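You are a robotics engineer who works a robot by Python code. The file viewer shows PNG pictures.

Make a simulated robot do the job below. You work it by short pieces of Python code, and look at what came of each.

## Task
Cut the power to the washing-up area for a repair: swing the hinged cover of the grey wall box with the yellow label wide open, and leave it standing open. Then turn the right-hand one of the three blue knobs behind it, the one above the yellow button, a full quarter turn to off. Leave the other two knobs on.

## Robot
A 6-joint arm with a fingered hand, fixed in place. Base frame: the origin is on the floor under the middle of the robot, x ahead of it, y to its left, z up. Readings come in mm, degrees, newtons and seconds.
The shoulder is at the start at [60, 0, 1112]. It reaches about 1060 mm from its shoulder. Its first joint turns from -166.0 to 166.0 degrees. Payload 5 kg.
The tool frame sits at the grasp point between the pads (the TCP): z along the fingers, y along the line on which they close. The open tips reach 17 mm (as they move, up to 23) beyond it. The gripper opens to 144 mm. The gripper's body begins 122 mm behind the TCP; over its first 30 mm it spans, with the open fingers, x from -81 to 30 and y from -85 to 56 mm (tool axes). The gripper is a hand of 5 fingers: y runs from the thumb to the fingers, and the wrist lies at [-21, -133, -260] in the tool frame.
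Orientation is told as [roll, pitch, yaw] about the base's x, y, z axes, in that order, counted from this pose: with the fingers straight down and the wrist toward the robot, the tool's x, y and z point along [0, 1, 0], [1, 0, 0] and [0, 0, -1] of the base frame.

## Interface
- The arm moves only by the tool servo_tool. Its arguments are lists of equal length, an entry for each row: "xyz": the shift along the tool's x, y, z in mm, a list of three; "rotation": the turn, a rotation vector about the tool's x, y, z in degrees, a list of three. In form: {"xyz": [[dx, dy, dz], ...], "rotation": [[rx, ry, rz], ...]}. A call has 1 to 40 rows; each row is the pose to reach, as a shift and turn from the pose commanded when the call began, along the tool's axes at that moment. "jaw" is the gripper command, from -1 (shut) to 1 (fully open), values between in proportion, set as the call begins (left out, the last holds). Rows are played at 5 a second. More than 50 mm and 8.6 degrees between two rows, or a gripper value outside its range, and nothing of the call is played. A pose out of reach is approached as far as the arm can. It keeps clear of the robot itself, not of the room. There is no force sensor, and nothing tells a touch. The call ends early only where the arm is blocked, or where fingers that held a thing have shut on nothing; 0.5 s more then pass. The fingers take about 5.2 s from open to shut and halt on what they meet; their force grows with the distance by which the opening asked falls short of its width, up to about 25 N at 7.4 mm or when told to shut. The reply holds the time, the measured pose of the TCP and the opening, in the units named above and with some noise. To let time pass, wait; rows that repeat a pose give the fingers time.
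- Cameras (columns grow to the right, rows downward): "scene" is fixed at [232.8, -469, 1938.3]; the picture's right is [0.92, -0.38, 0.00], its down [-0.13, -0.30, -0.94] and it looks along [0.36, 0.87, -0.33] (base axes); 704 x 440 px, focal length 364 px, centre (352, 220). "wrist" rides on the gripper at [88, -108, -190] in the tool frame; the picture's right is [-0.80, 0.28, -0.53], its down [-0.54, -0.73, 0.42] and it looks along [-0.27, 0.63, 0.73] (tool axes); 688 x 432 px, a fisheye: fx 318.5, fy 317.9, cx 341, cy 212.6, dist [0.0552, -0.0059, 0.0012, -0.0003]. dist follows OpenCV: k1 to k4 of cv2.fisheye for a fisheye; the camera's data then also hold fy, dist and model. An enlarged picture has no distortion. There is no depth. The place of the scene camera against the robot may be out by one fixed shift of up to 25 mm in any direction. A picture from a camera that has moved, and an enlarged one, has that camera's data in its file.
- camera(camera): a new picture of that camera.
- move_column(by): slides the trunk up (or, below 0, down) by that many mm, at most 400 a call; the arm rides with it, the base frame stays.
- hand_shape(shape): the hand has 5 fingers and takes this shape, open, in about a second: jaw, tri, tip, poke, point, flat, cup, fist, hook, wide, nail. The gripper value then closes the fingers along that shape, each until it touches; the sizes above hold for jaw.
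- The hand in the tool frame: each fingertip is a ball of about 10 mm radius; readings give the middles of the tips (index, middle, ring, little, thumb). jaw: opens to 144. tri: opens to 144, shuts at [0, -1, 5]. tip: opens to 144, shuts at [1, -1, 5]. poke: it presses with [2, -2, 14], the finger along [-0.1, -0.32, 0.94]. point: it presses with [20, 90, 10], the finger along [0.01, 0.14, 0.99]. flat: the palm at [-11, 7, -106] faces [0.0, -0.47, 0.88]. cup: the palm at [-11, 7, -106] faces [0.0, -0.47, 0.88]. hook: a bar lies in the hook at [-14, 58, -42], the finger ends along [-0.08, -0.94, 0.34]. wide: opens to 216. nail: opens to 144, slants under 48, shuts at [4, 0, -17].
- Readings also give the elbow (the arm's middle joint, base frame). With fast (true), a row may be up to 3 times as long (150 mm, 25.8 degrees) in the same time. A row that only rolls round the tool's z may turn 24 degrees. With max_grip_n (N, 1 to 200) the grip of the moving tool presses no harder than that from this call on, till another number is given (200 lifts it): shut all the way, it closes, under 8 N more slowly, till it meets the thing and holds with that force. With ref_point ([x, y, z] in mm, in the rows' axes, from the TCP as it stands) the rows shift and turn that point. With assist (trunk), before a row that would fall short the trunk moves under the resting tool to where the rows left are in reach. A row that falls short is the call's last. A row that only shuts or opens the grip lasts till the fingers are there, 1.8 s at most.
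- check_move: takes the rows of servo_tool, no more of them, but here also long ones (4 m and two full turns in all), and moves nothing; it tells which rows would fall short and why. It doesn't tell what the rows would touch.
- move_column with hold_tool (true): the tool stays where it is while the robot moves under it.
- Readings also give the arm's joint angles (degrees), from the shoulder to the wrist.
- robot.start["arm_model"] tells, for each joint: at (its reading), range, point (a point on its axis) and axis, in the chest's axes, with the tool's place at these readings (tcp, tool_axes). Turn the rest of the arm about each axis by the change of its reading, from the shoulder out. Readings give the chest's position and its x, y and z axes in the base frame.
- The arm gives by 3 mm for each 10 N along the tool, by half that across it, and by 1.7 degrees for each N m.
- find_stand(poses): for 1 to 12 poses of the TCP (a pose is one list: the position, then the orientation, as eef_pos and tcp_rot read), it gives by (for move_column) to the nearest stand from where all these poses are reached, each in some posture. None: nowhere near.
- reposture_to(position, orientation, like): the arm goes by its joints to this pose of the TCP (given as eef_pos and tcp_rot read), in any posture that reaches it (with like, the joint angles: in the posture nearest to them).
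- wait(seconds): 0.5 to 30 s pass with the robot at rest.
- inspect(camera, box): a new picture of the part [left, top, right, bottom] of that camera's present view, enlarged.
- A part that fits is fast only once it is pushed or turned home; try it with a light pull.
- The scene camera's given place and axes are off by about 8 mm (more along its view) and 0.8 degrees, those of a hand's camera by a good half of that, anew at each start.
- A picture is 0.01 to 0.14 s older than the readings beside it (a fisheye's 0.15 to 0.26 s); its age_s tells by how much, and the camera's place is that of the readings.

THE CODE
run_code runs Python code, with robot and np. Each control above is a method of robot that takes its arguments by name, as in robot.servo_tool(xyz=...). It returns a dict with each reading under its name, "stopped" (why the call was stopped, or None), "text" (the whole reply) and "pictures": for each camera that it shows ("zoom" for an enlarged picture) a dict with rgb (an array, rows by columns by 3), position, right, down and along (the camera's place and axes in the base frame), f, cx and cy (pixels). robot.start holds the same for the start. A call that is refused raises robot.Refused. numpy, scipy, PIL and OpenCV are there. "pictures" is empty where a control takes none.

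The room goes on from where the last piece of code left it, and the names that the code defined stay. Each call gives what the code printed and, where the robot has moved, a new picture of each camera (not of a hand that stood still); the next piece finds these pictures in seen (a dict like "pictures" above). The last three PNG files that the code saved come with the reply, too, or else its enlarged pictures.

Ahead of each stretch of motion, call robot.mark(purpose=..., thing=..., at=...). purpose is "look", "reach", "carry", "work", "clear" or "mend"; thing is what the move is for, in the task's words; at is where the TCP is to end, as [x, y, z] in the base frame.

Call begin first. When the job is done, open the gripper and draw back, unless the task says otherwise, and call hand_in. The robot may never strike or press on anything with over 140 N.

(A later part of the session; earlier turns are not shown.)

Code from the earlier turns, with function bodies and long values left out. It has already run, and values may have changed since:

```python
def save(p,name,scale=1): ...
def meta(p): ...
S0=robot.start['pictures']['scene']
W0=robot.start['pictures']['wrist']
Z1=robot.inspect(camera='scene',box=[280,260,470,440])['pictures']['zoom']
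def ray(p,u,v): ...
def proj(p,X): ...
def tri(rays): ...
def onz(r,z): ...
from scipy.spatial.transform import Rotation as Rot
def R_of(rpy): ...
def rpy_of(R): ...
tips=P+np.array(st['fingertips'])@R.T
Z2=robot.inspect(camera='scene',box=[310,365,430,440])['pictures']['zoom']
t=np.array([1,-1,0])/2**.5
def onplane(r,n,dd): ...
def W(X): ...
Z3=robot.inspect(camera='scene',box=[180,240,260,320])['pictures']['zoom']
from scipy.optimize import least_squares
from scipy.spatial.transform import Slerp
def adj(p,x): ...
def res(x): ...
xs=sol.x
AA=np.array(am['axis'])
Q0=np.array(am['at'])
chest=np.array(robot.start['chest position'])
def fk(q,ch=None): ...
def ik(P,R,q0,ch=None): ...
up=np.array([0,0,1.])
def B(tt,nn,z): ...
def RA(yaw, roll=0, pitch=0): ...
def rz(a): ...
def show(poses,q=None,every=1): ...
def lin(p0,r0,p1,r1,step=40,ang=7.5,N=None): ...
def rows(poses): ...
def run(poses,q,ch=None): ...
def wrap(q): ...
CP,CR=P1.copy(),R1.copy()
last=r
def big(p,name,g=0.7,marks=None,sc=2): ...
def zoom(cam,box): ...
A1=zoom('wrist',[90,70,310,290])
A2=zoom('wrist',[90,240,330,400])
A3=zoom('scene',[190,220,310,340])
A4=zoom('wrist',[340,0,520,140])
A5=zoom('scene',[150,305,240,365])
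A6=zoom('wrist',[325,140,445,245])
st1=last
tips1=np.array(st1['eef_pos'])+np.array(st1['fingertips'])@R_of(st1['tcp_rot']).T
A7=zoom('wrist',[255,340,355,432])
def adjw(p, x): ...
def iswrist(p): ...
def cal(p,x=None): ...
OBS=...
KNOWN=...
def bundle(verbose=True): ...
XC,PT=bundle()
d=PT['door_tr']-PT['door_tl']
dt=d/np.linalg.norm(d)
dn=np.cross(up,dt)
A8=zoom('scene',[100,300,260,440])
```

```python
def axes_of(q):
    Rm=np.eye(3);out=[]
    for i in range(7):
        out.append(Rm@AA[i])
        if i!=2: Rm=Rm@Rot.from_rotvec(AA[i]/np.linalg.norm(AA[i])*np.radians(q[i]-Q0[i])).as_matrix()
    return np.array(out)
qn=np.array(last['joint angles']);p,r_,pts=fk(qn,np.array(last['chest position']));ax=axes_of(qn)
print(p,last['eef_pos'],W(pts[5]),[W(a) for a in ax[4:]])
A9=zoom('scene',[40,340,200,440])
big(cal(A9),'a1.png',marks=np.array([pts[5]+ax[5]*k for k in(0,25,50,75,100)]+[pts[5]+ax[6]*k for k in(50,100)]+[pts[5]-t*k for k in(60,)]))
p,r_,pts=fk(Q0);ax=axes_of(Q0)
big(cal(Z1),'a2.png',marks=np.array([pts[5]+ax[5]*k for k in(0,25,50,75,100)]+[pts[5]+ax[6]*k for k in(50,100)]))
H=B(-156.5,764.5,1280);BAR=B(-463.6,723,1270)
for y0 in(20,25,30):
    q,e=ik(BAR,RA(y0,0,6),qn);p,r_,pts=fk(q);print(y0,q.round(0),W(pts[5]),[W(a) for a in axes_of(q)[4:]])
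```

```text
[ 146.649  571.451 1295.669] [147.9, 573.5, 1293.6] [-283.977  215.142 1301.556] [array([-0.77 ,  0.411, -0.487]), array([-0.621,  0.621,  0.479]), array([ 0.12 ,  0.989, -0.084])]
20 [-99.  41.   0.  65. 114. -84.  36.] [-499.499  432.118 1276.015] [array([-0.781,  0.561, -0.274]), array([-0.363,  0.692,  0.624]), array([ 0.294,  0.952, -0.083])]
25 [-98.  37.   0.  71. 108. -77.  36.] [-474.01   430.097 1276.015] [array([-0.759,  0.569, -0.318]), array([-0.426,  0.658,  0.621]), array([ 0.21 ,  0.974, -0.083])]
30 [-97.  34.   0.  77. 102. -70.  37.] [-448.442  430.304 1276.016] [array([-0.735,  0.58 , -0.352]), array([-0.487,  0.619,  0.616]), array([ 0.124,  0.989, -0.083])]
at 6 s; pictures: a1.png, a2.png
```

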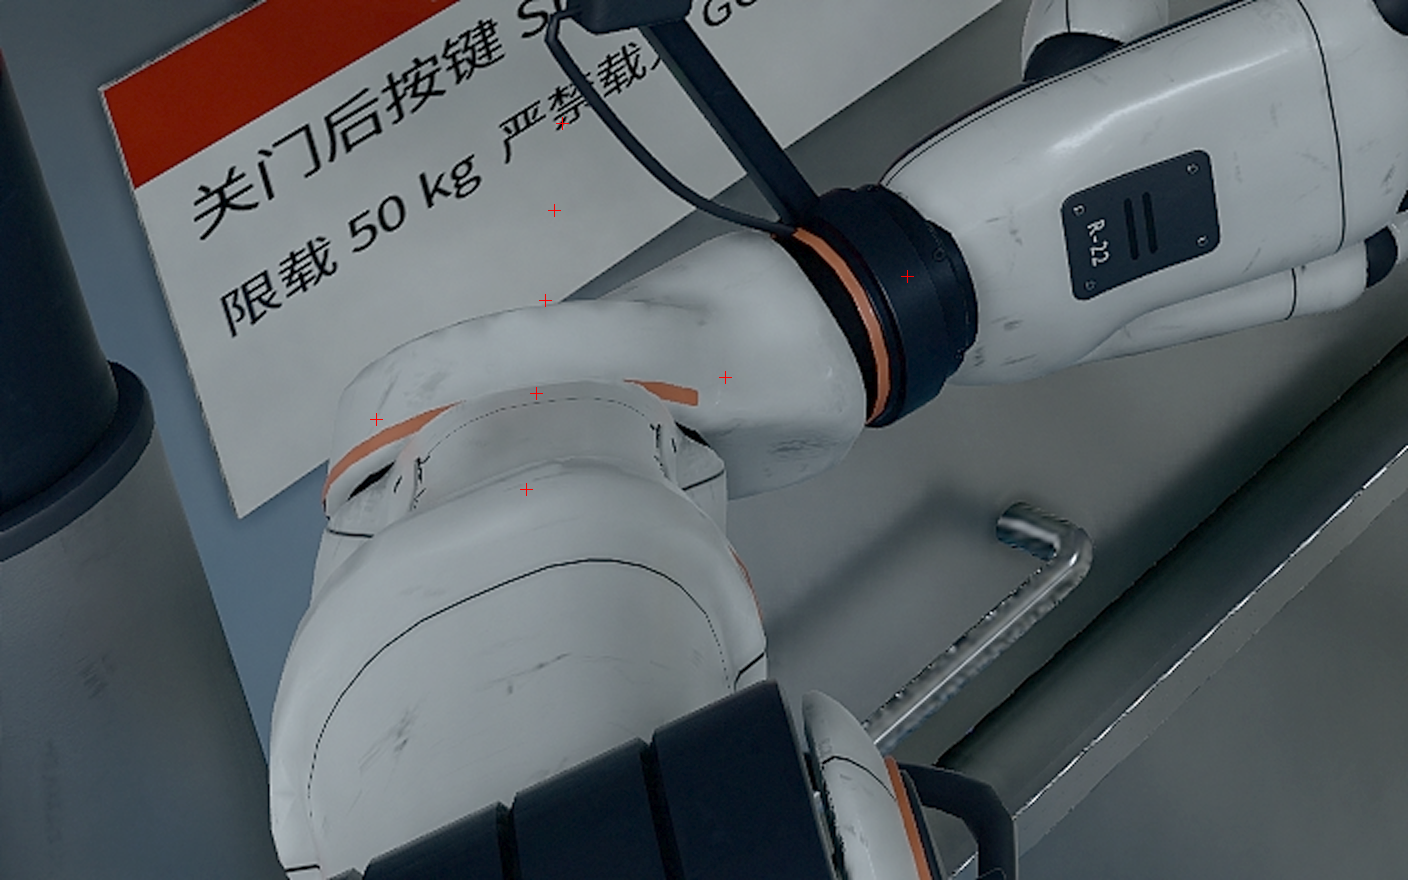

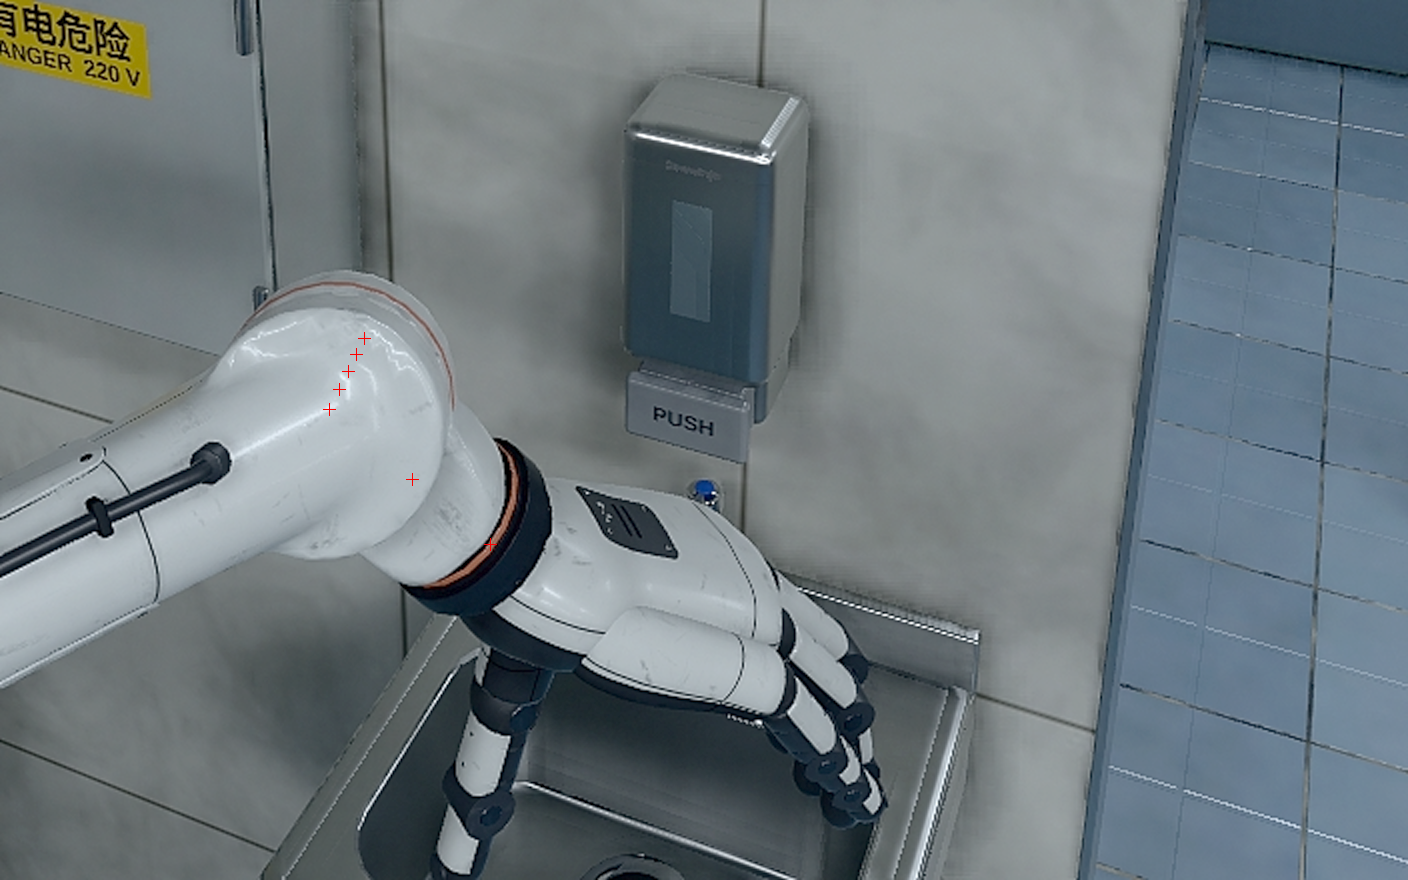

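```python
print(W(onz(ray(cal(S0),150/2,567/2),1440.8)),W(onz(ray(cal(A3),0,218/2),1440.8)))
for zz,pit in ((1280,6),(1290,10),(1275,10),(1280,0)):
  for sched in ([(0,25),(65,90),(110,90)],[(0,25),(65,90),(85,90),(110,78)],[(0,25),(70,95),(110,95)]):
    Bz=B(-463.6,723,zz)+RA(25)[:,2]*7
    arc=[(H+rz(a)@(Bz-H),RA(np.interp(a,*zip(*sched)),0,pit)) for a in range(0,111,5)]
    Q=run(arc,np.array([-98,43,0,63,104,-77,39.]))
    print(zz,pit,sched[-1],'elbow',Q[10::2,3].round(0),'q7',Q[10::2,6].round(0))
```

```text
[-584.422  375.437 1440.8  ] [-584.899  634.451 1440.8  ]
1280 6 (110, 90) elbow [138. 140. 141. 141. 139. 135. 128.] q7 [109. 146. 160. 166. 171. 174. 176.]
1280 6 (110, 78) elbow [138. 140. 141. 141. 141. 140. 138.] q7 [109. 146. 160. 166. 170. 172. 172.]
1280 6 (110, 95) elbow [138. 140. 137. 138. 136. 131. 124.] q7 [109. 146. 163. 169. 173. 176. 179.]
1290 10 (110, 90) elbow [135. 137. 138. 139. 137. 132. 126.] q7 [110. 151. 164. 170. 174. 176. 178.]
1290 10 (110, 78) elbow [135. 137. 138. 139. 138. 138. 135.] q7 [110. 151. 164. 170. 173. 174. 174.]
1290 10 (110, 95) elbow [135. 137. 135. 135. 133. 129. 122.] q7 [110. 151. 167. 171. 175. 178. 180.]
1275 10 (110, 90) elbow [136. 139. 140. 140. 138. 134. 127.] q7 [108. 148. 161. 167. 171. 174. 175.]
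1275 10 (110, 78) elbow [136. 139. 140. 140. 140. 139. 136.] q7 [108. 148. 161. 167. 170. 172. 171.]
1275 10 (110, 95) elbow [136. 139. 136. 137. 135. 130. 123.] q7 [108. 148. 164. 169. 172. 175. 177.]
1280 0 (110, 90) elbow [140. 142. 143. 144. 142. 137. 130.] q7 [112. 142. 157. 165. 170. 174. 177.]
1280 0 (110, 78) elbow [140. 142. 143. 144. 143. 142. 140.] q7 [112. 142. 157. 165. 169. 171. 171.]
1280 0 (110, 95) elbow [140. 142. 140. 140. 138. 133. 126.] q7 [112. 142. 161. 168. 173. 177. 180.]
at 6 s; pictures: none, as the robot has not moved
```

```python
for zz,pit,dz in ((1255,8,0),(1245,10,0),(1280,6,50),(1280,8,65),(1280,3,50)):
  for sched in ([(0,25),(65,90),(110,90)],[(0,25),(70,95),(85,95),(110,85)]):
    Bz=B(-463.6,723,zz)+RA(25)[:,2]*7
    arc=[(H+rz(a)@(Bz-H),RA(np.interp(a,*zip(*sched)),0,pit)) for a in range(0,111,5)]
    Q=run(arc,np.array([-98,43,0,63,104,-77,39.]),chest+[0,0,dz])
    print(zz,pit,dz,sched[-1],'elbow',Q[10::2,3].round(0),'q7',Q[10::2,6].round(0),'q6',Q[:,5].max().round(0))
```

```text
1255 8 0 (110, 90) elbow [139. 141. 142. 143. 141. 136. 129.] q7 [107. 142. 156. 162. 167. 170. 172.] q6 -32.0
1255 8 0 (110, 85) elbow [139. 141. 139. 139. 138. 137. 133.] q7 [107. 142. 159. 165. 168. 170. 170.] q6 -32.0
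1245 10 0 (110, 90) elbow [139. 141. 142. 143. 141. 136. 129.] q7 [105. 141. 155. 161. 166. 168. 170.] q6 -30.0
1245 10 0 (110, 85) elbow [139. 141. 139. 139. 139. 137. 133.] q7 [105. 141. 158. 163. 167. 168. 169.] q6 -30.0
1280 6 50 (110, 90) elbow [141. 144. 145. 145. 143. 138. 131.] q7 [107. 137. 151. 157. 162. 166. 168.] q6 -40.0
1280 6 50 (110, 85) elbow [141. 144. 141. 142. 141. 139. 136.] q7 [107. 137. 154. 160. 164. 165. 166.] q6 -40.0
1280 8 65 (110, 90) elbow [142. 144. 145. 146. 144. 139. 132.] q7 [106. 135. 149. 155. 160. 163. 166.] q6 -40.0
1280 8 65 (110, 85) elbow [142. 144. 141. 142. 141. 140. 136.] q7 [106. 135. 152. 158. 161. 163. 163.] q6 -40.0
1280 3 50 (110, 90) elbow [142. 145. 145. 146. 144. 139. 132.] q7 [109. 136. 150. 157. 162. 166. 169.] q6 -46.0
1280 3 50 (110, 85) elbow [142. 145. 142. 142. 142. 140. 136.] q7 [109. 136. 154. 160. 164. 165. 166.] q6 -46.0
at 6 s; pictures: none, as the robot has not moved
```

```python
def go(poses,**kw):
    global CP,CR,last
    r=robot.servo_tool(**rows(poses),**kw);last=r
    print(r['text'])
    if r['stopped'] is None: CP,CR=poses[-1][0].copy(),poses[-1][1].copy()
    else: print('STOPPED',r['stopped']);CP,CR=np.array(r['eef_pos']),R_of(r['tcp_rot'])
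    print('W',W(np.array(r['eef_pos'])),'err(tool)',CR.T@(np.array(r['eef_pos'])-CP),np.degrees(Rot.from_matrix(CR.T@R_of(r['tcp_rot'])).as_rotvec()))
    return r
def jaw(mm): return float(np.clip(2*mm/144-1,-1,1))
def ease(N,a=0.5):
    s=np.linspace(0,1,N+1)[1:]; return (1-a)*s+a*(3*s**2-2*s**3)
def bez(ctrl,r0,r1,N,a=0.5):
    from math import comb
    sl=Slerp([0,1],Rot.from_matrix([r0,r1]));m=len(ctrl)-1
    return [(sum(comb(m,i)*s**i*(1-s)**(m-i)*np.array(c) for i,c in enumerate(ctrl)),sl(min(1,s)).as_matrix()) for s in ease(N,a)]
BAR=B(-463.6,723,1253);Rg=RA(24,0,6)
pre=BAR-Rg[:,2]*50
path=bez([CP,pre-Rg[:,2]*70,pre],CR,Rg,15)
print(robot.check_move(**rows(path))['text'])
robot.mark(purpose='reach',thing='handle of the hinged cover of the grey wall box',at=pre.round(0).tolist())
r=go(path,jaw=jaw(38))
```

```text
every row is in reach
fingertips at the last pose, as now bent (base frame): [[243.0, 769.0, 1267.0], [244.0, 767.0, 1242.0], [242.0, 759.0, 1219.0], [228.0, 733.0, 1200.0], [89.0, 825.0, 1258.0]]
t: 9.4
eef_pos: [165.0, 792.4, 1257.4]
tcp_rot: [83.9, -0.2, -20.9]
opening: 37.3
shape: jaw
fingertips: [[8.4, 28.8, 5.2], [-15.3, 28.4, 5.5], [-39.2, 30.3, 0.0], [-60.6, 32.2, -17.2], [0.5, -31.0, 3.5]]
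joint angles: [-100.6, 30.4, 0.0, 83.7, 108.6, -81.2, 43.6]
elbow: [20.3, 208.9, 1396.6]
joints allow a turn about the tool's z of: [80.0, -240.0]
trunk travel left (down, up): [-521.0, 69.0]
chest position: [-0.6, 2.6, 1112.5]
chest axes: [[1.0, 0.0, 0.0006], [0.0, 1.0, -0.0023], [-0.0006, 0.0023, 1.0]]
W [-443.639  676.984 1257.4  ] err(tool) [-0.867 -0.481 -0.342] [ 0.078 -0.1   -0.209]
at 9 s; pictures: scene, wrist
```

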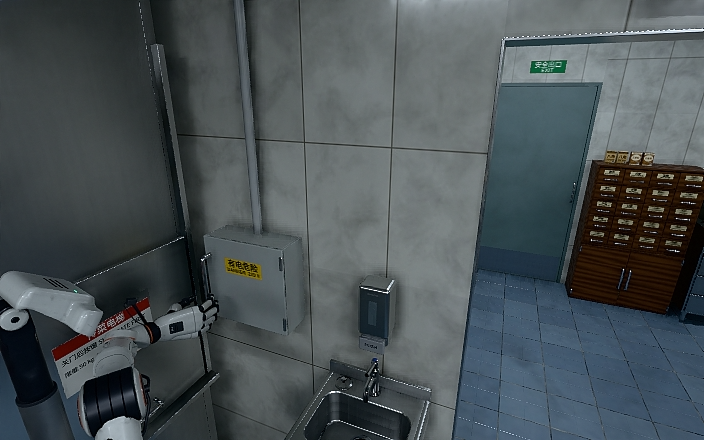

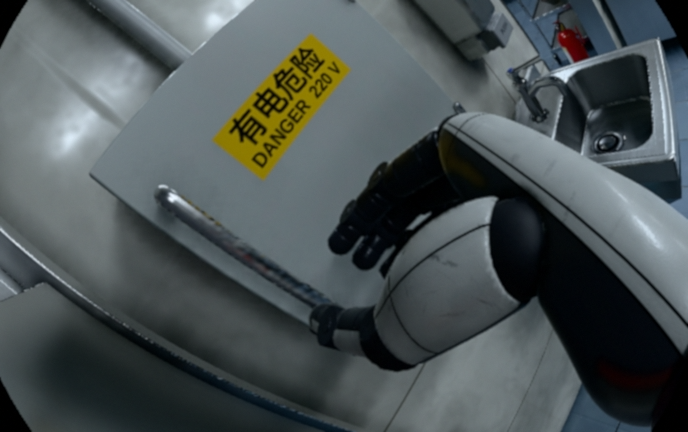

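```python
def tipsof(s): return np.array(s['eef_pos'])+np.array(s['fingertips'])@R_of(s['tcp_rot']).T
tips2=tipsof(last)
B1=zoom('wrist',[80,20,360,250]);B2=zoom('wrist',[140,160,420,380]);B3=zoom('scene',[165,270,255,345])
M=np.array([PT[k] for k in PT]+[B(-463.6,723,z) for z in range(1200,1391,20)]+list(tips2))
big(cal(B1),'a1.png',marks=M);big(cal(B2),'a2.png',marks=M,g=0.55);big(cal(B3),'a3.png',marks=M)
```

```text
at 9 s; pictures: a1.png, a2.png, a3.png
```

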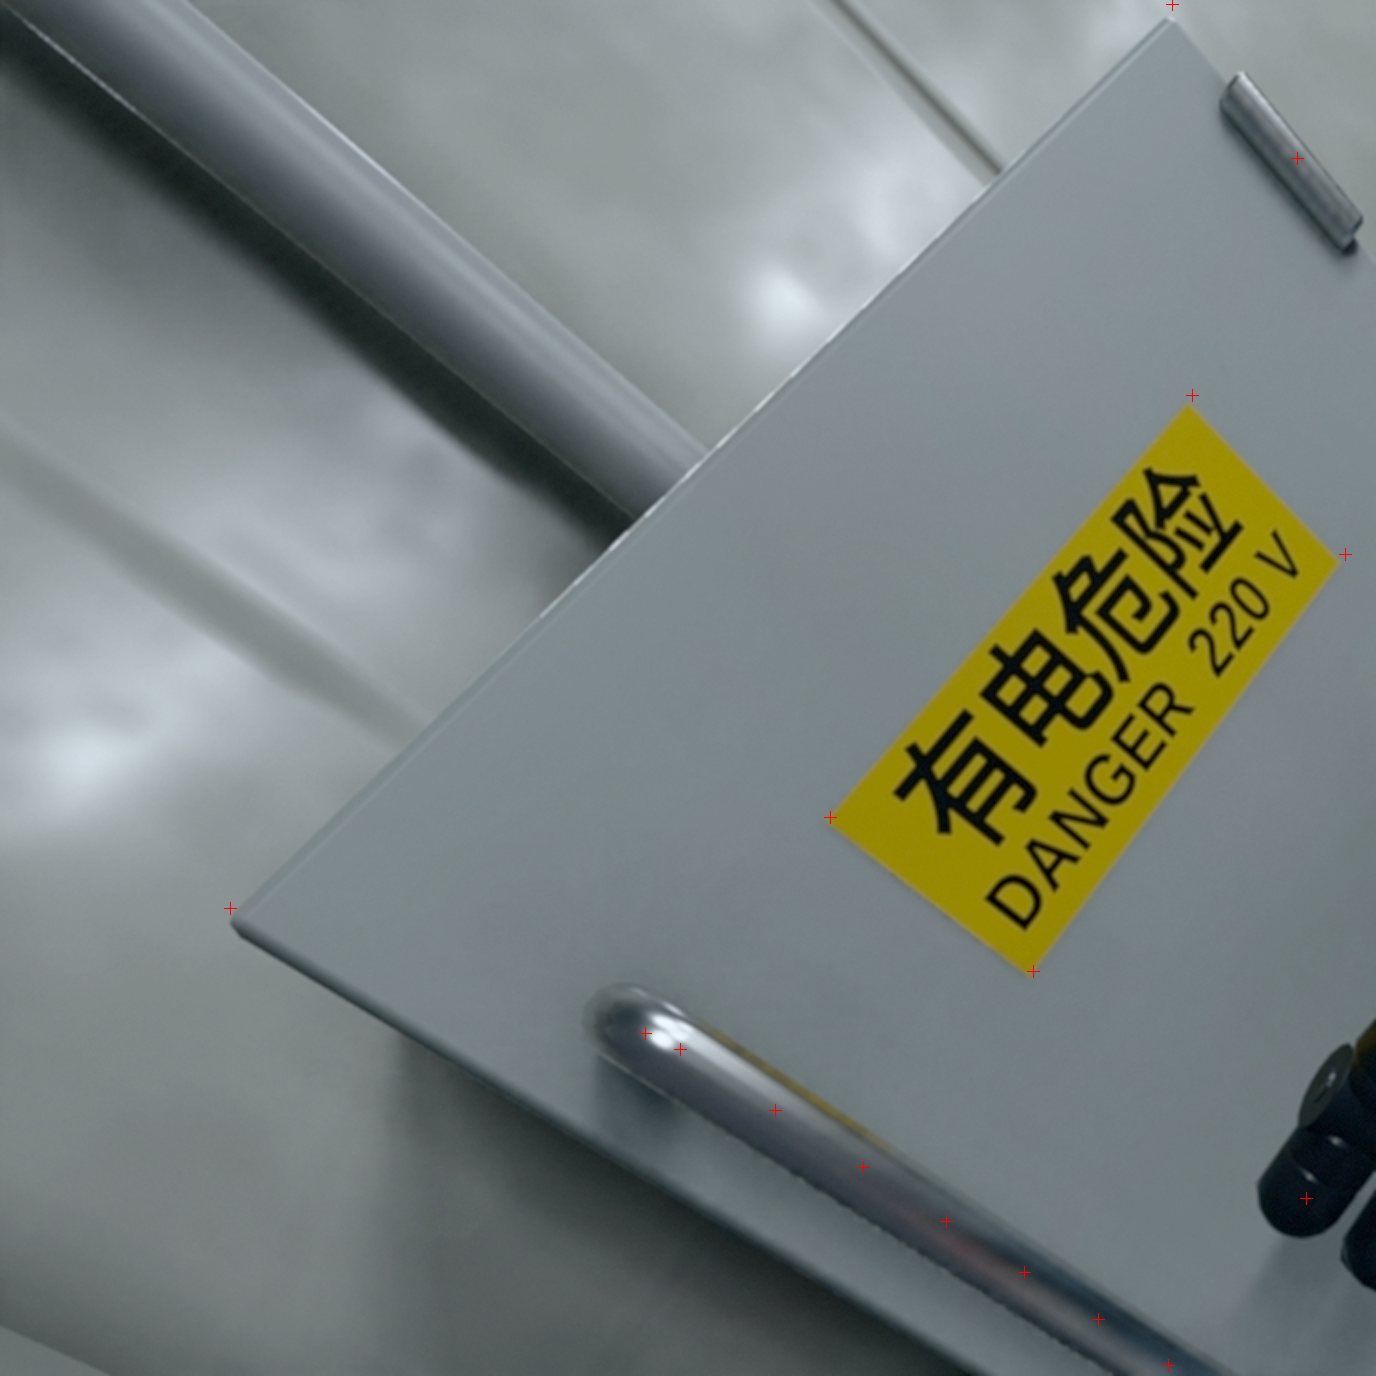

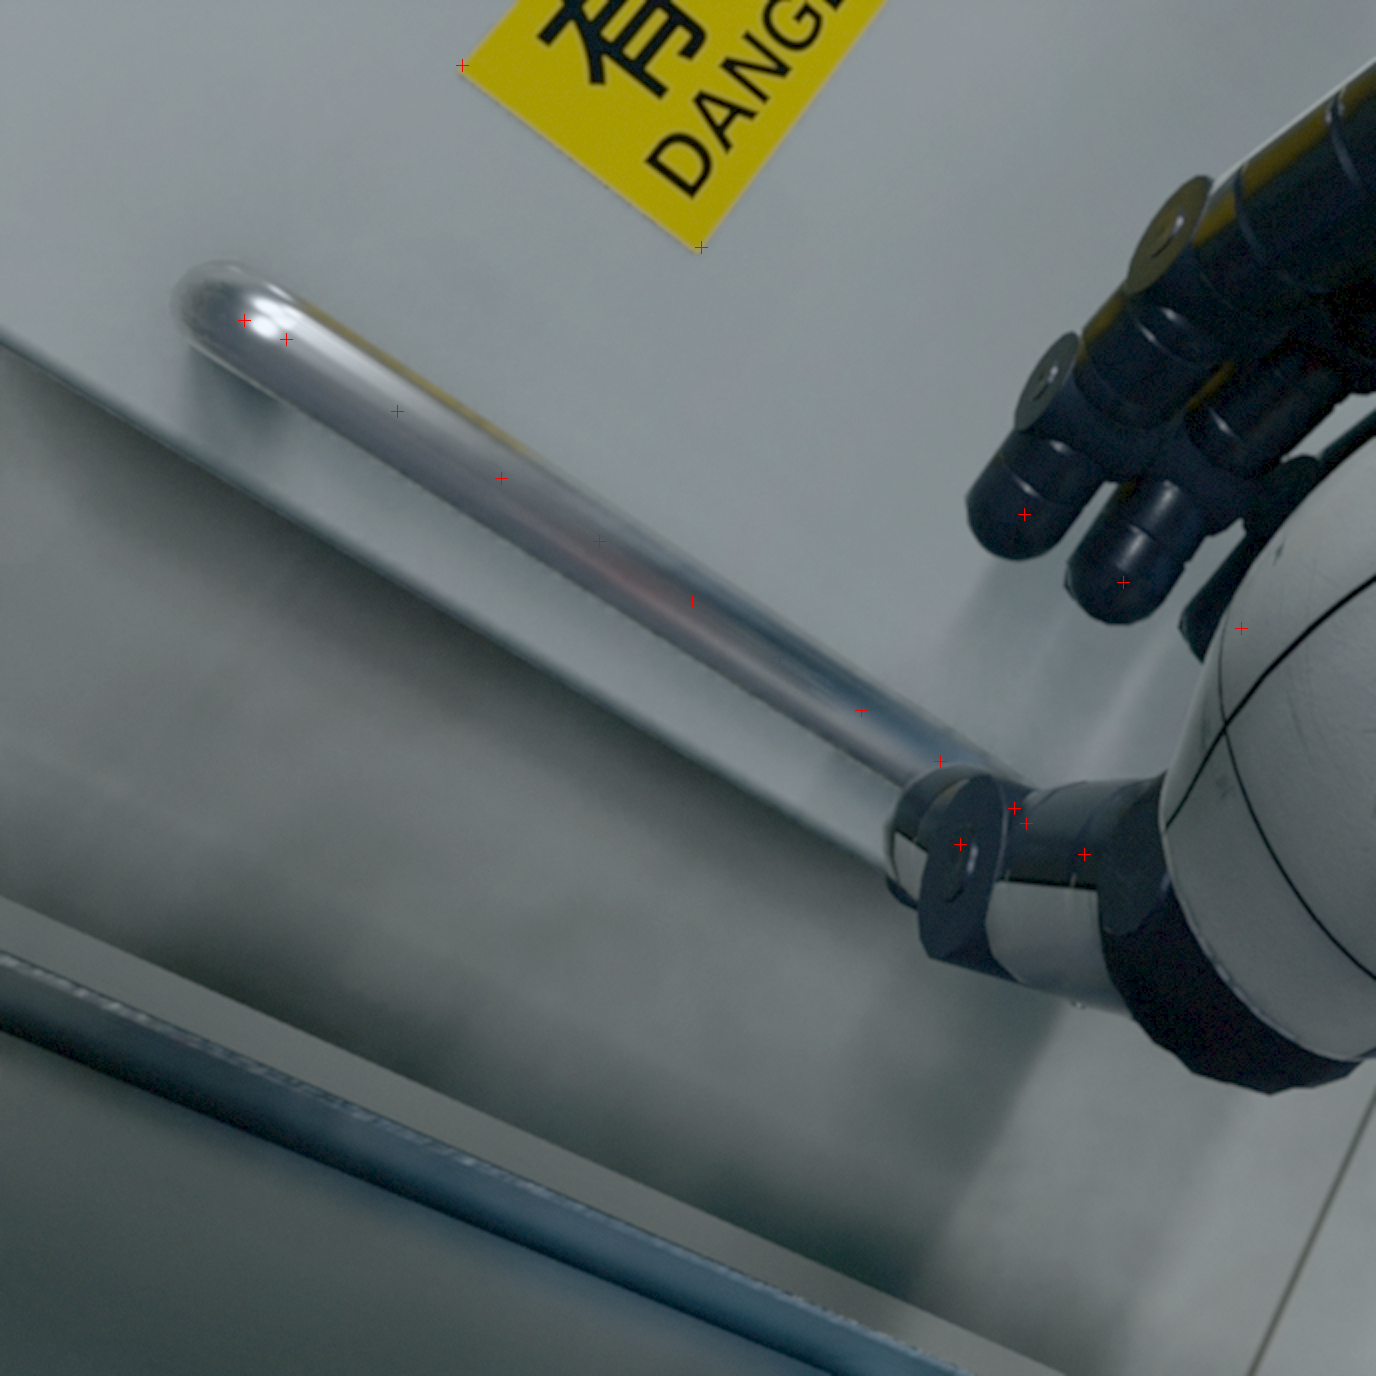

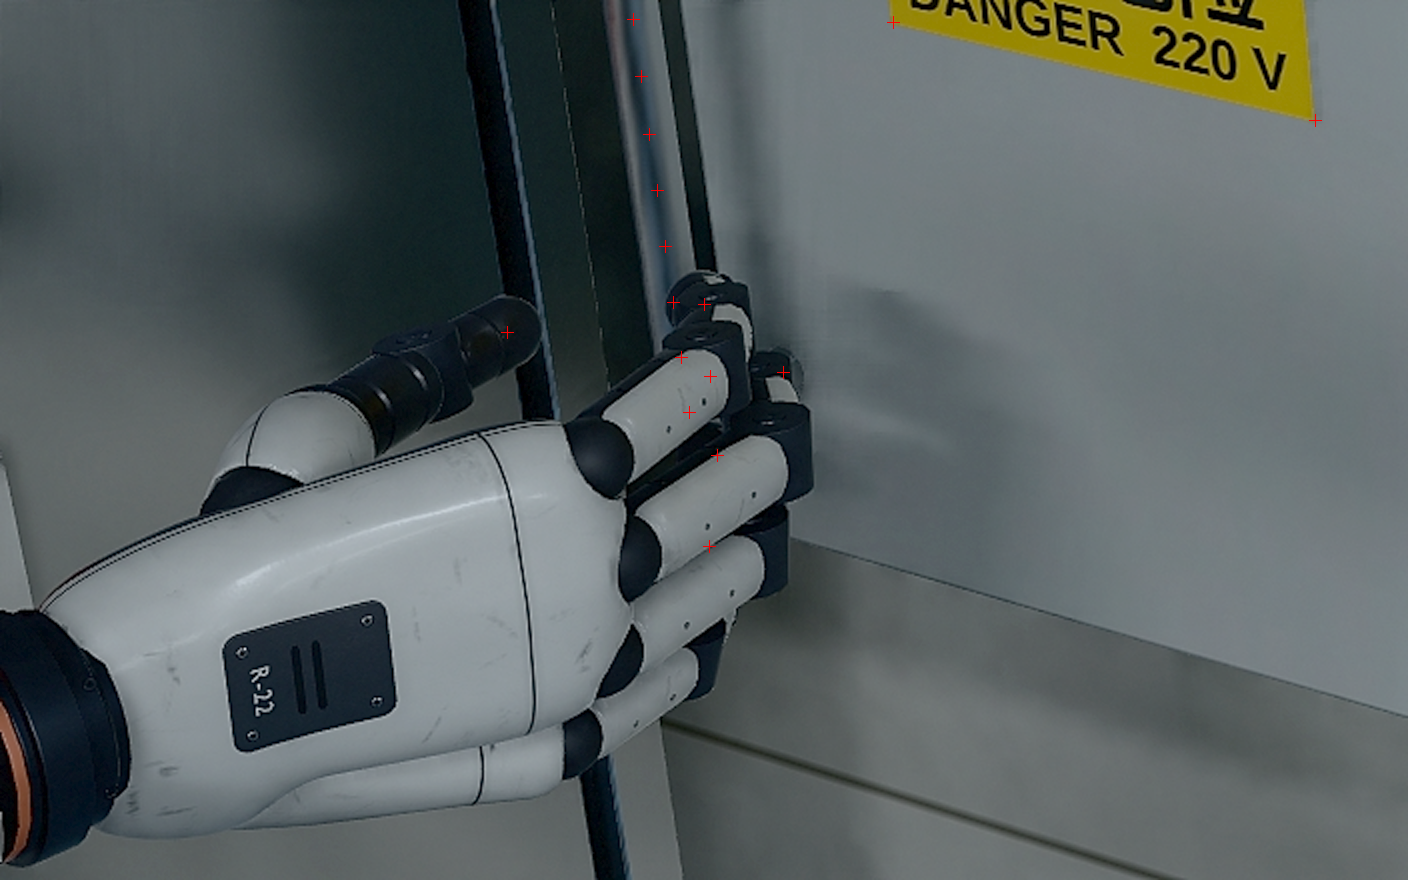

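```python
OBS['lab_tl']+=[(B1,829,821)];OBS['lab_tr']+=[(B1,1188,402)];OBS['lab_br']+=[(B1,1339,562)];OBS['lab_bl']+=[(B1,1030,976)]
OBS['hinge1_mid']+=[(B1,1292,162)];OBS['door_tr']+=[(B1,1169,15)];OBS['door_tl']+=[(B1,228,922)]
KNOWN+=[(B2,tips2[0],1018,509,6),(B2,tips2[1],1116,574,6),(B3,tips2[4],505,330,6),(B3,tips2[0],701,304,8)]
XC,PT=bundle()
# bar axis: intersect vertical planes
A=[];b=[]
for p,u,v in [(A2,690,594),(A2,988,731),(A3,368,400),(Z3,521,300),(Z3,572,650),(B2,397,412),(B2,692,604),(B2,861,713)]:
    o,d=ray(cal(p),u/2,v/2);m=np.cross(d,up);m/=np.linalg.norm(m);A.append(m[:2]);b.append(m@o)
xy=np.linalg.lstsq(np.array(A),np.array(b),rcond=None)[0];print(W(np.r_[xy,1253]),np.array(A)@xy-b)
BARn=np.r_[xy,1253]
assert np.linalg.norm(BARn-BAR)<4
BAR=BARn;H=PT['hinge1_mid'].copy();H[2]=1253
G=BAR+Rg[:,2]*12+Rg[:,1]*1.0
robot.mark(purpose='reach',thing='handle of the hinged cover of the grey wall box',at=G.round(0).tolist())
r=go(bez([CP,G],CR,Rg,5),jaw=jaw(30))
r=go([(G,Rg)],jaw=-1)
```

```text
[ 5.767  3.682 15.128 -0.033 -0.15   0.55  -2.036  4.618 12.132 -0.286
 -0.051 -0.058] [4.105 2.362 4.424 0.189 0.139 0.161 0.684 0.871 0.999 0.138 0.11  0.073] rms 0.5442939477817583 3.4663235476342713
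lab_tl [-400.3  767.3 1390.4] [1.  0.9 0.7]
lab_tr [-240.8  768.1 1390.4] [1.  0.8 0.7]
lab_br [-240.9  768.  1331.1] [1.  0.8 0.8]
lab_bl [-400.4  767.3 1331.2] [1.  0.9 0.8]
door_tl [-488.5  767.2 1459.7] [1.1 1.4 0.8]
door_tr [-151.8  770.1 1459.6] [1.3 1.  0.8]
hinge1_mid [-156.4  766.3 1410.7] [1.2 0.9 0.9]
foot_top [-465.7  767.2 1390. ] [1.1 1.6 1. ]
foot_bot [-465.8  767.  1189.1] [1.1 1.7 1.4]
gate [-587.1  765.7 1440.4] [1.4 3.6 1.1]
push_ll [ 116.   805.  1127.8] [2.  1.5 2. ]
push_lr [ 201.6  804.1 1128.1] [2.2 1.4 2.1]
blue [ 157.1  857.4 1050.2] [4.9 6.8 7. ]
splash [356.3 894.2 958.1] [3.4 2.  3.2]
tile [442.8 903.4 895.6] [3.8 1.9 3.7]
win_tl [ 146.4  805.9 1319.7] [2.1 1.4 1.5]
win_br [ 172.9  806.4 1232.2] [2.2 1.4 1.7]
[-464.363  724.752 1253.   ] [ 1.483 -0.029  0.286 -0.5   -0.526 -0.478 -0.201 -0.174]
t: 10.9
eef_pos: [191.2, 851.9, 1250.4]
tcp_rot: [83.8, -0.3, -20.9]
opening: 29.6
shape: jaw
fingertips: [[7.6, 25.0, 6.2], [-14.9, 25.5, 6.4], [-38.7, 25.8, 0.2], [-60.7, 28.4, -16.8], [0.4, -26.2, 4.3]]
joint angles: [-97.6, 40.0, 0.0, 69.4, 108.0, -77.2, 37.3]
elbow: [26.4, 254.3, 1355.9]
joints allow a turn about the tool's z of: [80.0, -240.0]
trunk travel left (down, up): [-521.0, 69.0]
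chest position: [-0.5, 2.9, 1112.5]
chest axes: [[1.0, 0.0, 0.0005], [0.0, 1.0, -0.0025], [-0.0005, 0.0025, 1.0]]
W [-467.185  737.583 1250.4  ] err(tool) [-1.241  1.64   1.071] [ 0.068 -0.2   -0.309]
t: 12.4
eef_pos: [191.0, 853.1, 1250.0]
tcp_rot: [83.8, -0.3, -20.9]
opening: 0.8
shape: jaw
fingertips: [[8.9, 7.3, 4.8], [-16.0, 5.8, 4.9], [-39.7, 12.9, 0.4], [-60.8, 6.6, -16.8], [0.3, -10.6, 3.4]]
joint angles: [-97.6, 40.1, 0.0, 69.2, 107.9, -77.2, 37.2]
elbow: [27.2, 254.4, 1353.0]
joints allow a turn about the tool's z of: [80.0, -240.0]
trunk travel left (down, up): [-521.0, 69.0]
chest position: [0.4, 3.0, 1111.5]
chest axes: [[1.0, 0.0, 0.0004], [0.0, 1.0, -0.0029], [-0.0004, 0.0029, 1.0]]
W [-468.175  738.29  1250.   ] err(tool) [-1.529  1.024  2.155] [ 0.068 -0.2   -0.309]
at 12 s; pictures: scene, wrist
```

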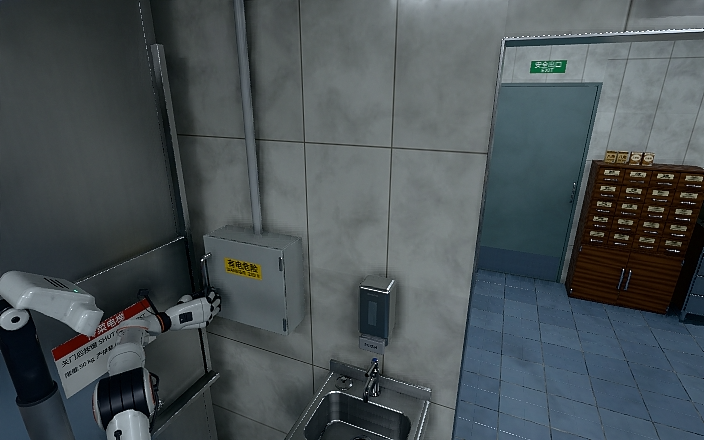

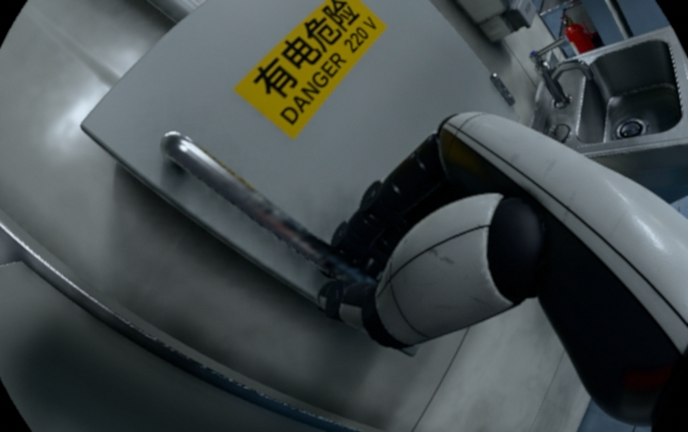

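```python
C1=zoom('wrist',[270,200,430,350]);big(cal(C1),'a1.png',marks=tipsof(last),g=0.5)
C2=zoom('scene',[175,275,245,335]);big(cal(C2),'a2.png',g=0.6)
off=Rg.T@(G-BAR)
SCH=[(0,24),(60,84),(66,89),(72,92),(80,93),(90,91),(115,84)]
def door_pose(a):
    R=RA(np.interp(a,*zip(*SCH)),0,6)
    return H+rz(a)@(BAR-H)+R@off,R
arc=[door_pose(a) for a in 112*ease(36,0.6)]
Q=run(arc,np.array(last['joint angles']));print(Q[::3].round(0))
print(robot.check_move(**rows(arc))['text'])
```

```text
[[-98.  39.   0.  71. 107. -76.  38.]
 [-98.  31.   0.  84. 100. -71.  42.]
 [-98.  21.   0.  99.  90. -63.  47.]
 [-96.  10.   0. 114.  74. -54.  54.]
 [-90.  -2.   0. 127.  50. -43.  67.]
 [-79. -12.   0. 138.   8. -36.  97.]
 [-62. -17.   0. 142. -37. -48. 138.]
 [-45. -17.   0. 142. -53. -69. 157.]
 [-33. -16.   0. 141. -57. -81. 164.]
 [-24. -14.   0. 140. -59. -88. 167.]
 [-18. -11.   0. 137. -59. -92. 168.]
 [-14.  -8.   0. 134. -60. -94. 169.]]
every row is in reach
fingertips at the last pose, as now bent (base frame): [[344.0, 372.0, 1260.0], [345.0, 369.0, 1235.0], [355.0, 368.0, 1213.0], [363.0, 349.0, 1193.0], [332.0, 358.0, 1251.0]]
at 12 s; pictures: scene, wrist, a1.png, a2.png
```

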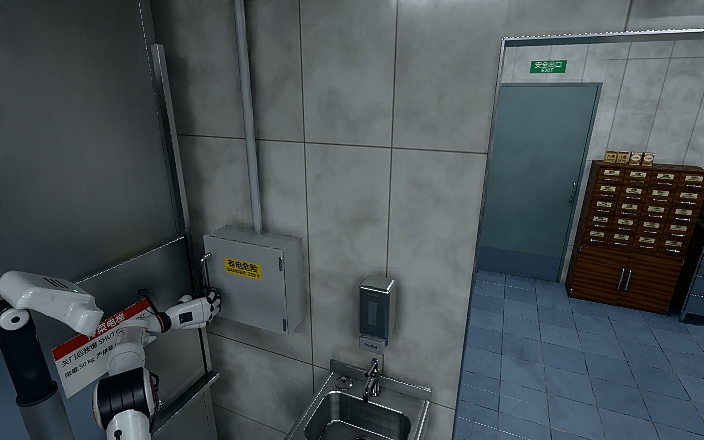

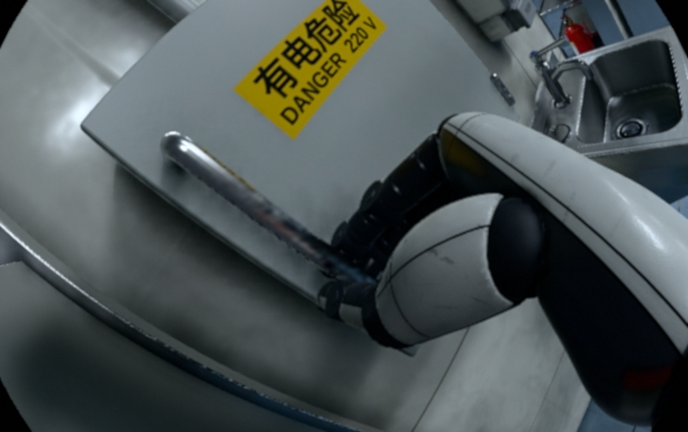

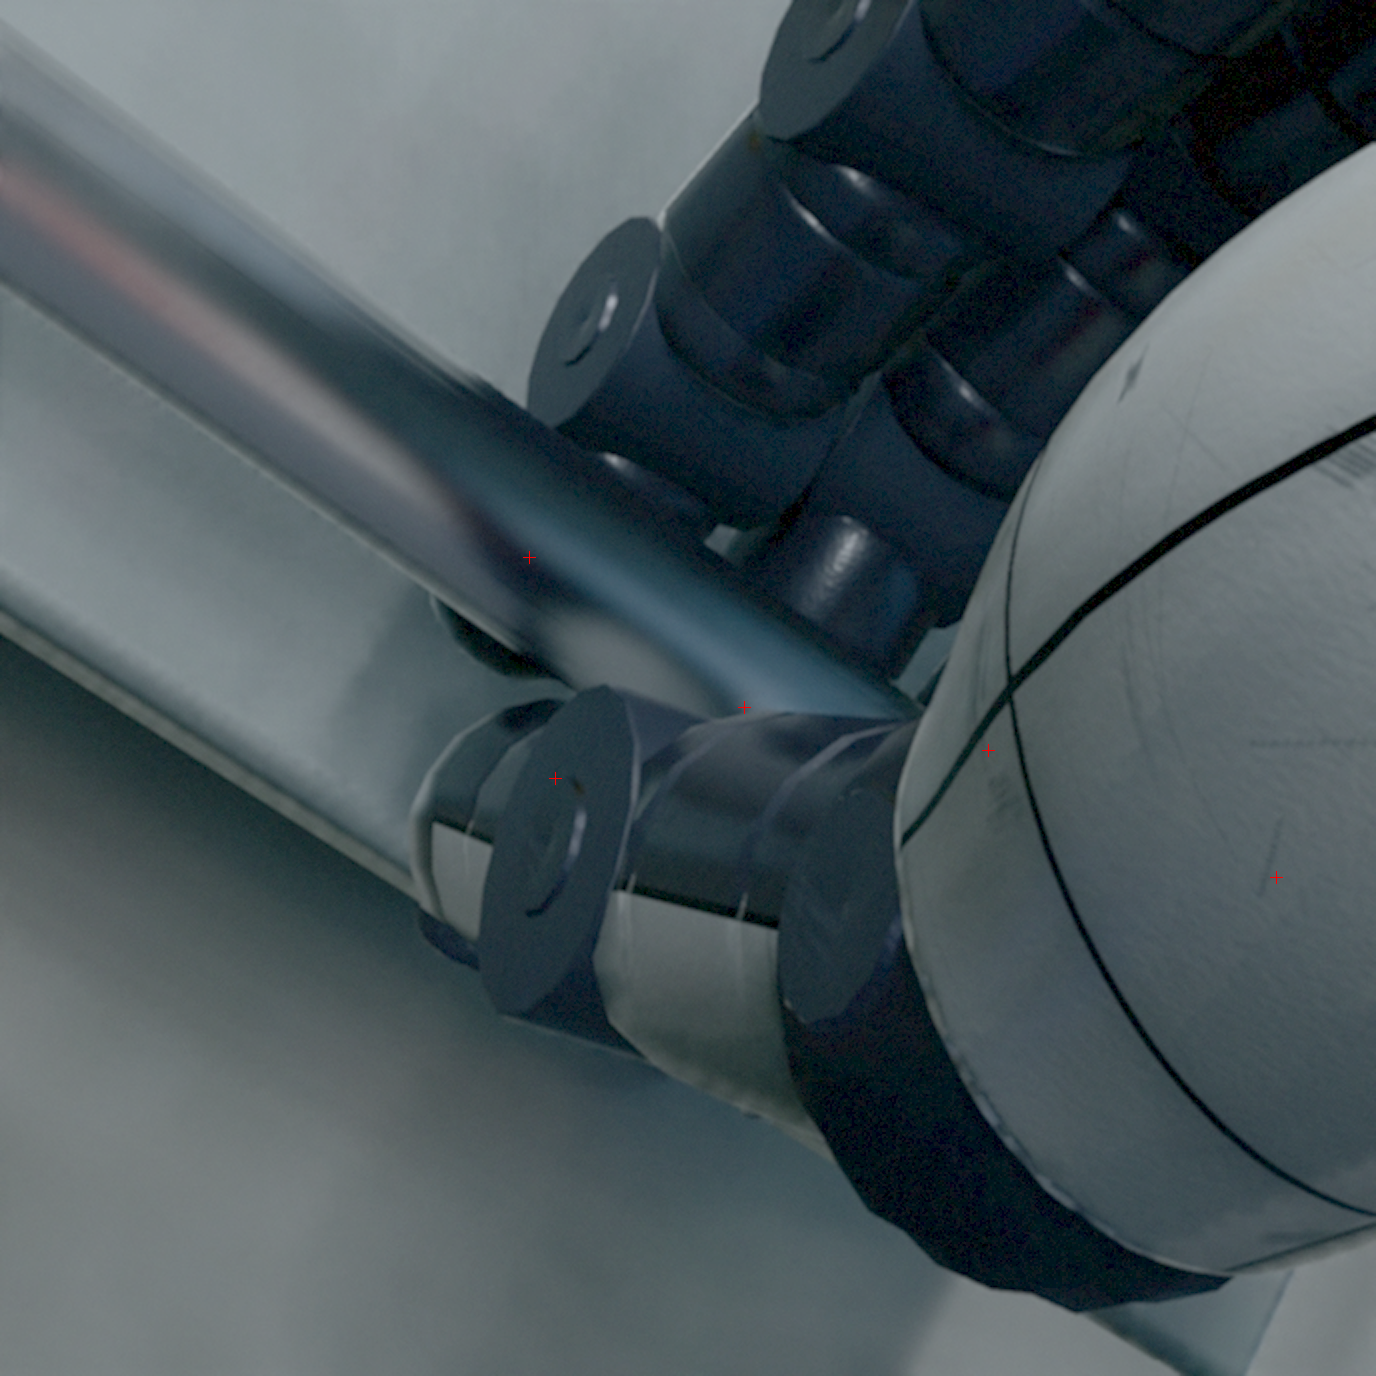

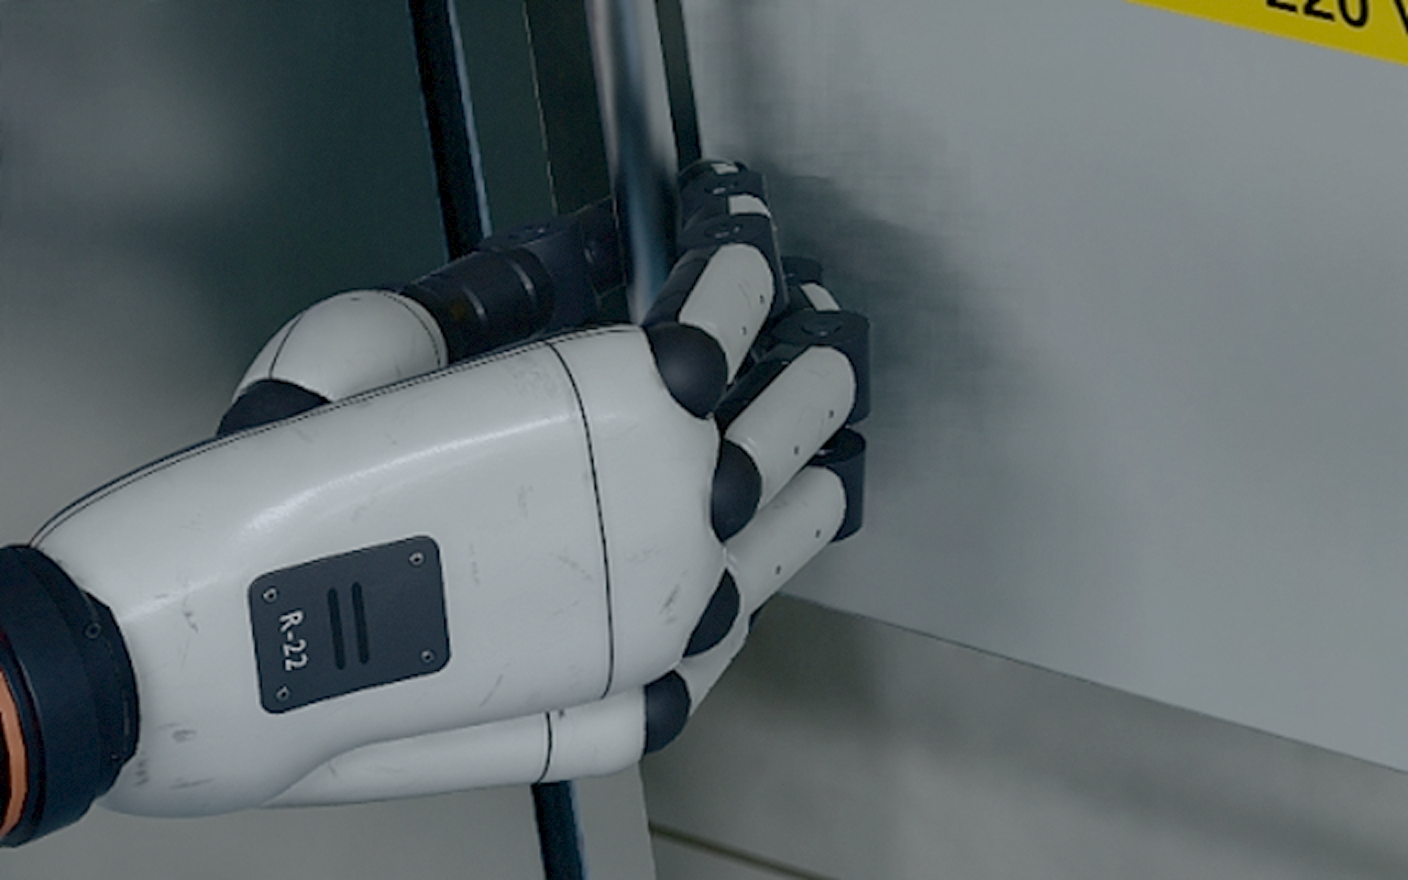

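```python
seg=[door_pose(a) for a in 45*ease(16,0.7)]
robot.mark(purpose='work',thing='hinged cover of the grey wall box',at=seg[-1][0].round(0).tolist())
r=go(seg)
def doorpts(a): return np.array([H+rz(a)@(X-H) for X in [PT[k] for k in('lab_tl','lab_tr','lab_br','lab_bl','door_tl','door_tr','hinge1_mid','foot_top','foot_bot')]+[np.r_[BAR[:2],z] for z in(1300,1340,1380)]])
D1=zoom('wrist',[70,0,400,300]);D2=zoom('scene',[190,220,320,370])
big(cal(D1),'a1.png',marks=doorpts(45));big(cal(D2),'a2.png',marks=doorpts(45))
```

```text
t: 16.0
eef_pos: [118.2, 622.3, 1251.4]
tcp_rot: [83.6, -0.5, 23.9]
opening: 0.0
shape: jaw
fingertips: [[8.1, 5.8, 5.3], [-15.2, 5.0, 5.0], [-39.6, 12.0, 0.2], [-61.2, 6.1, -17.7], [0.5, -10.1, 3.2]]
joint angles: [-82.5, -10.4, 0.0, 136.3, 20.5, -36.6, 86.1]
elbow: [57.6, -27.6, 1464.4]
joints allow a turn about the tool's z of: [30.0, -320.0]
trunk travel left (down, up): [-521.0, 69.0]
chest position: [-0.5, 2.0, 1112.0]
chest axes: [[1.0, 0.0001, 0.0006], [-0.0001, 1.0, -0.0013], [-0.0006, 0.0013, 1.0]]
W [-356.453  523.613 1251.4  ] err(tool) [-0.284 -1.008  0.607] [-0.153 -0.4   -0.486]
at 16 s; pictures: scene, wrist, a1.png, a2.png
```

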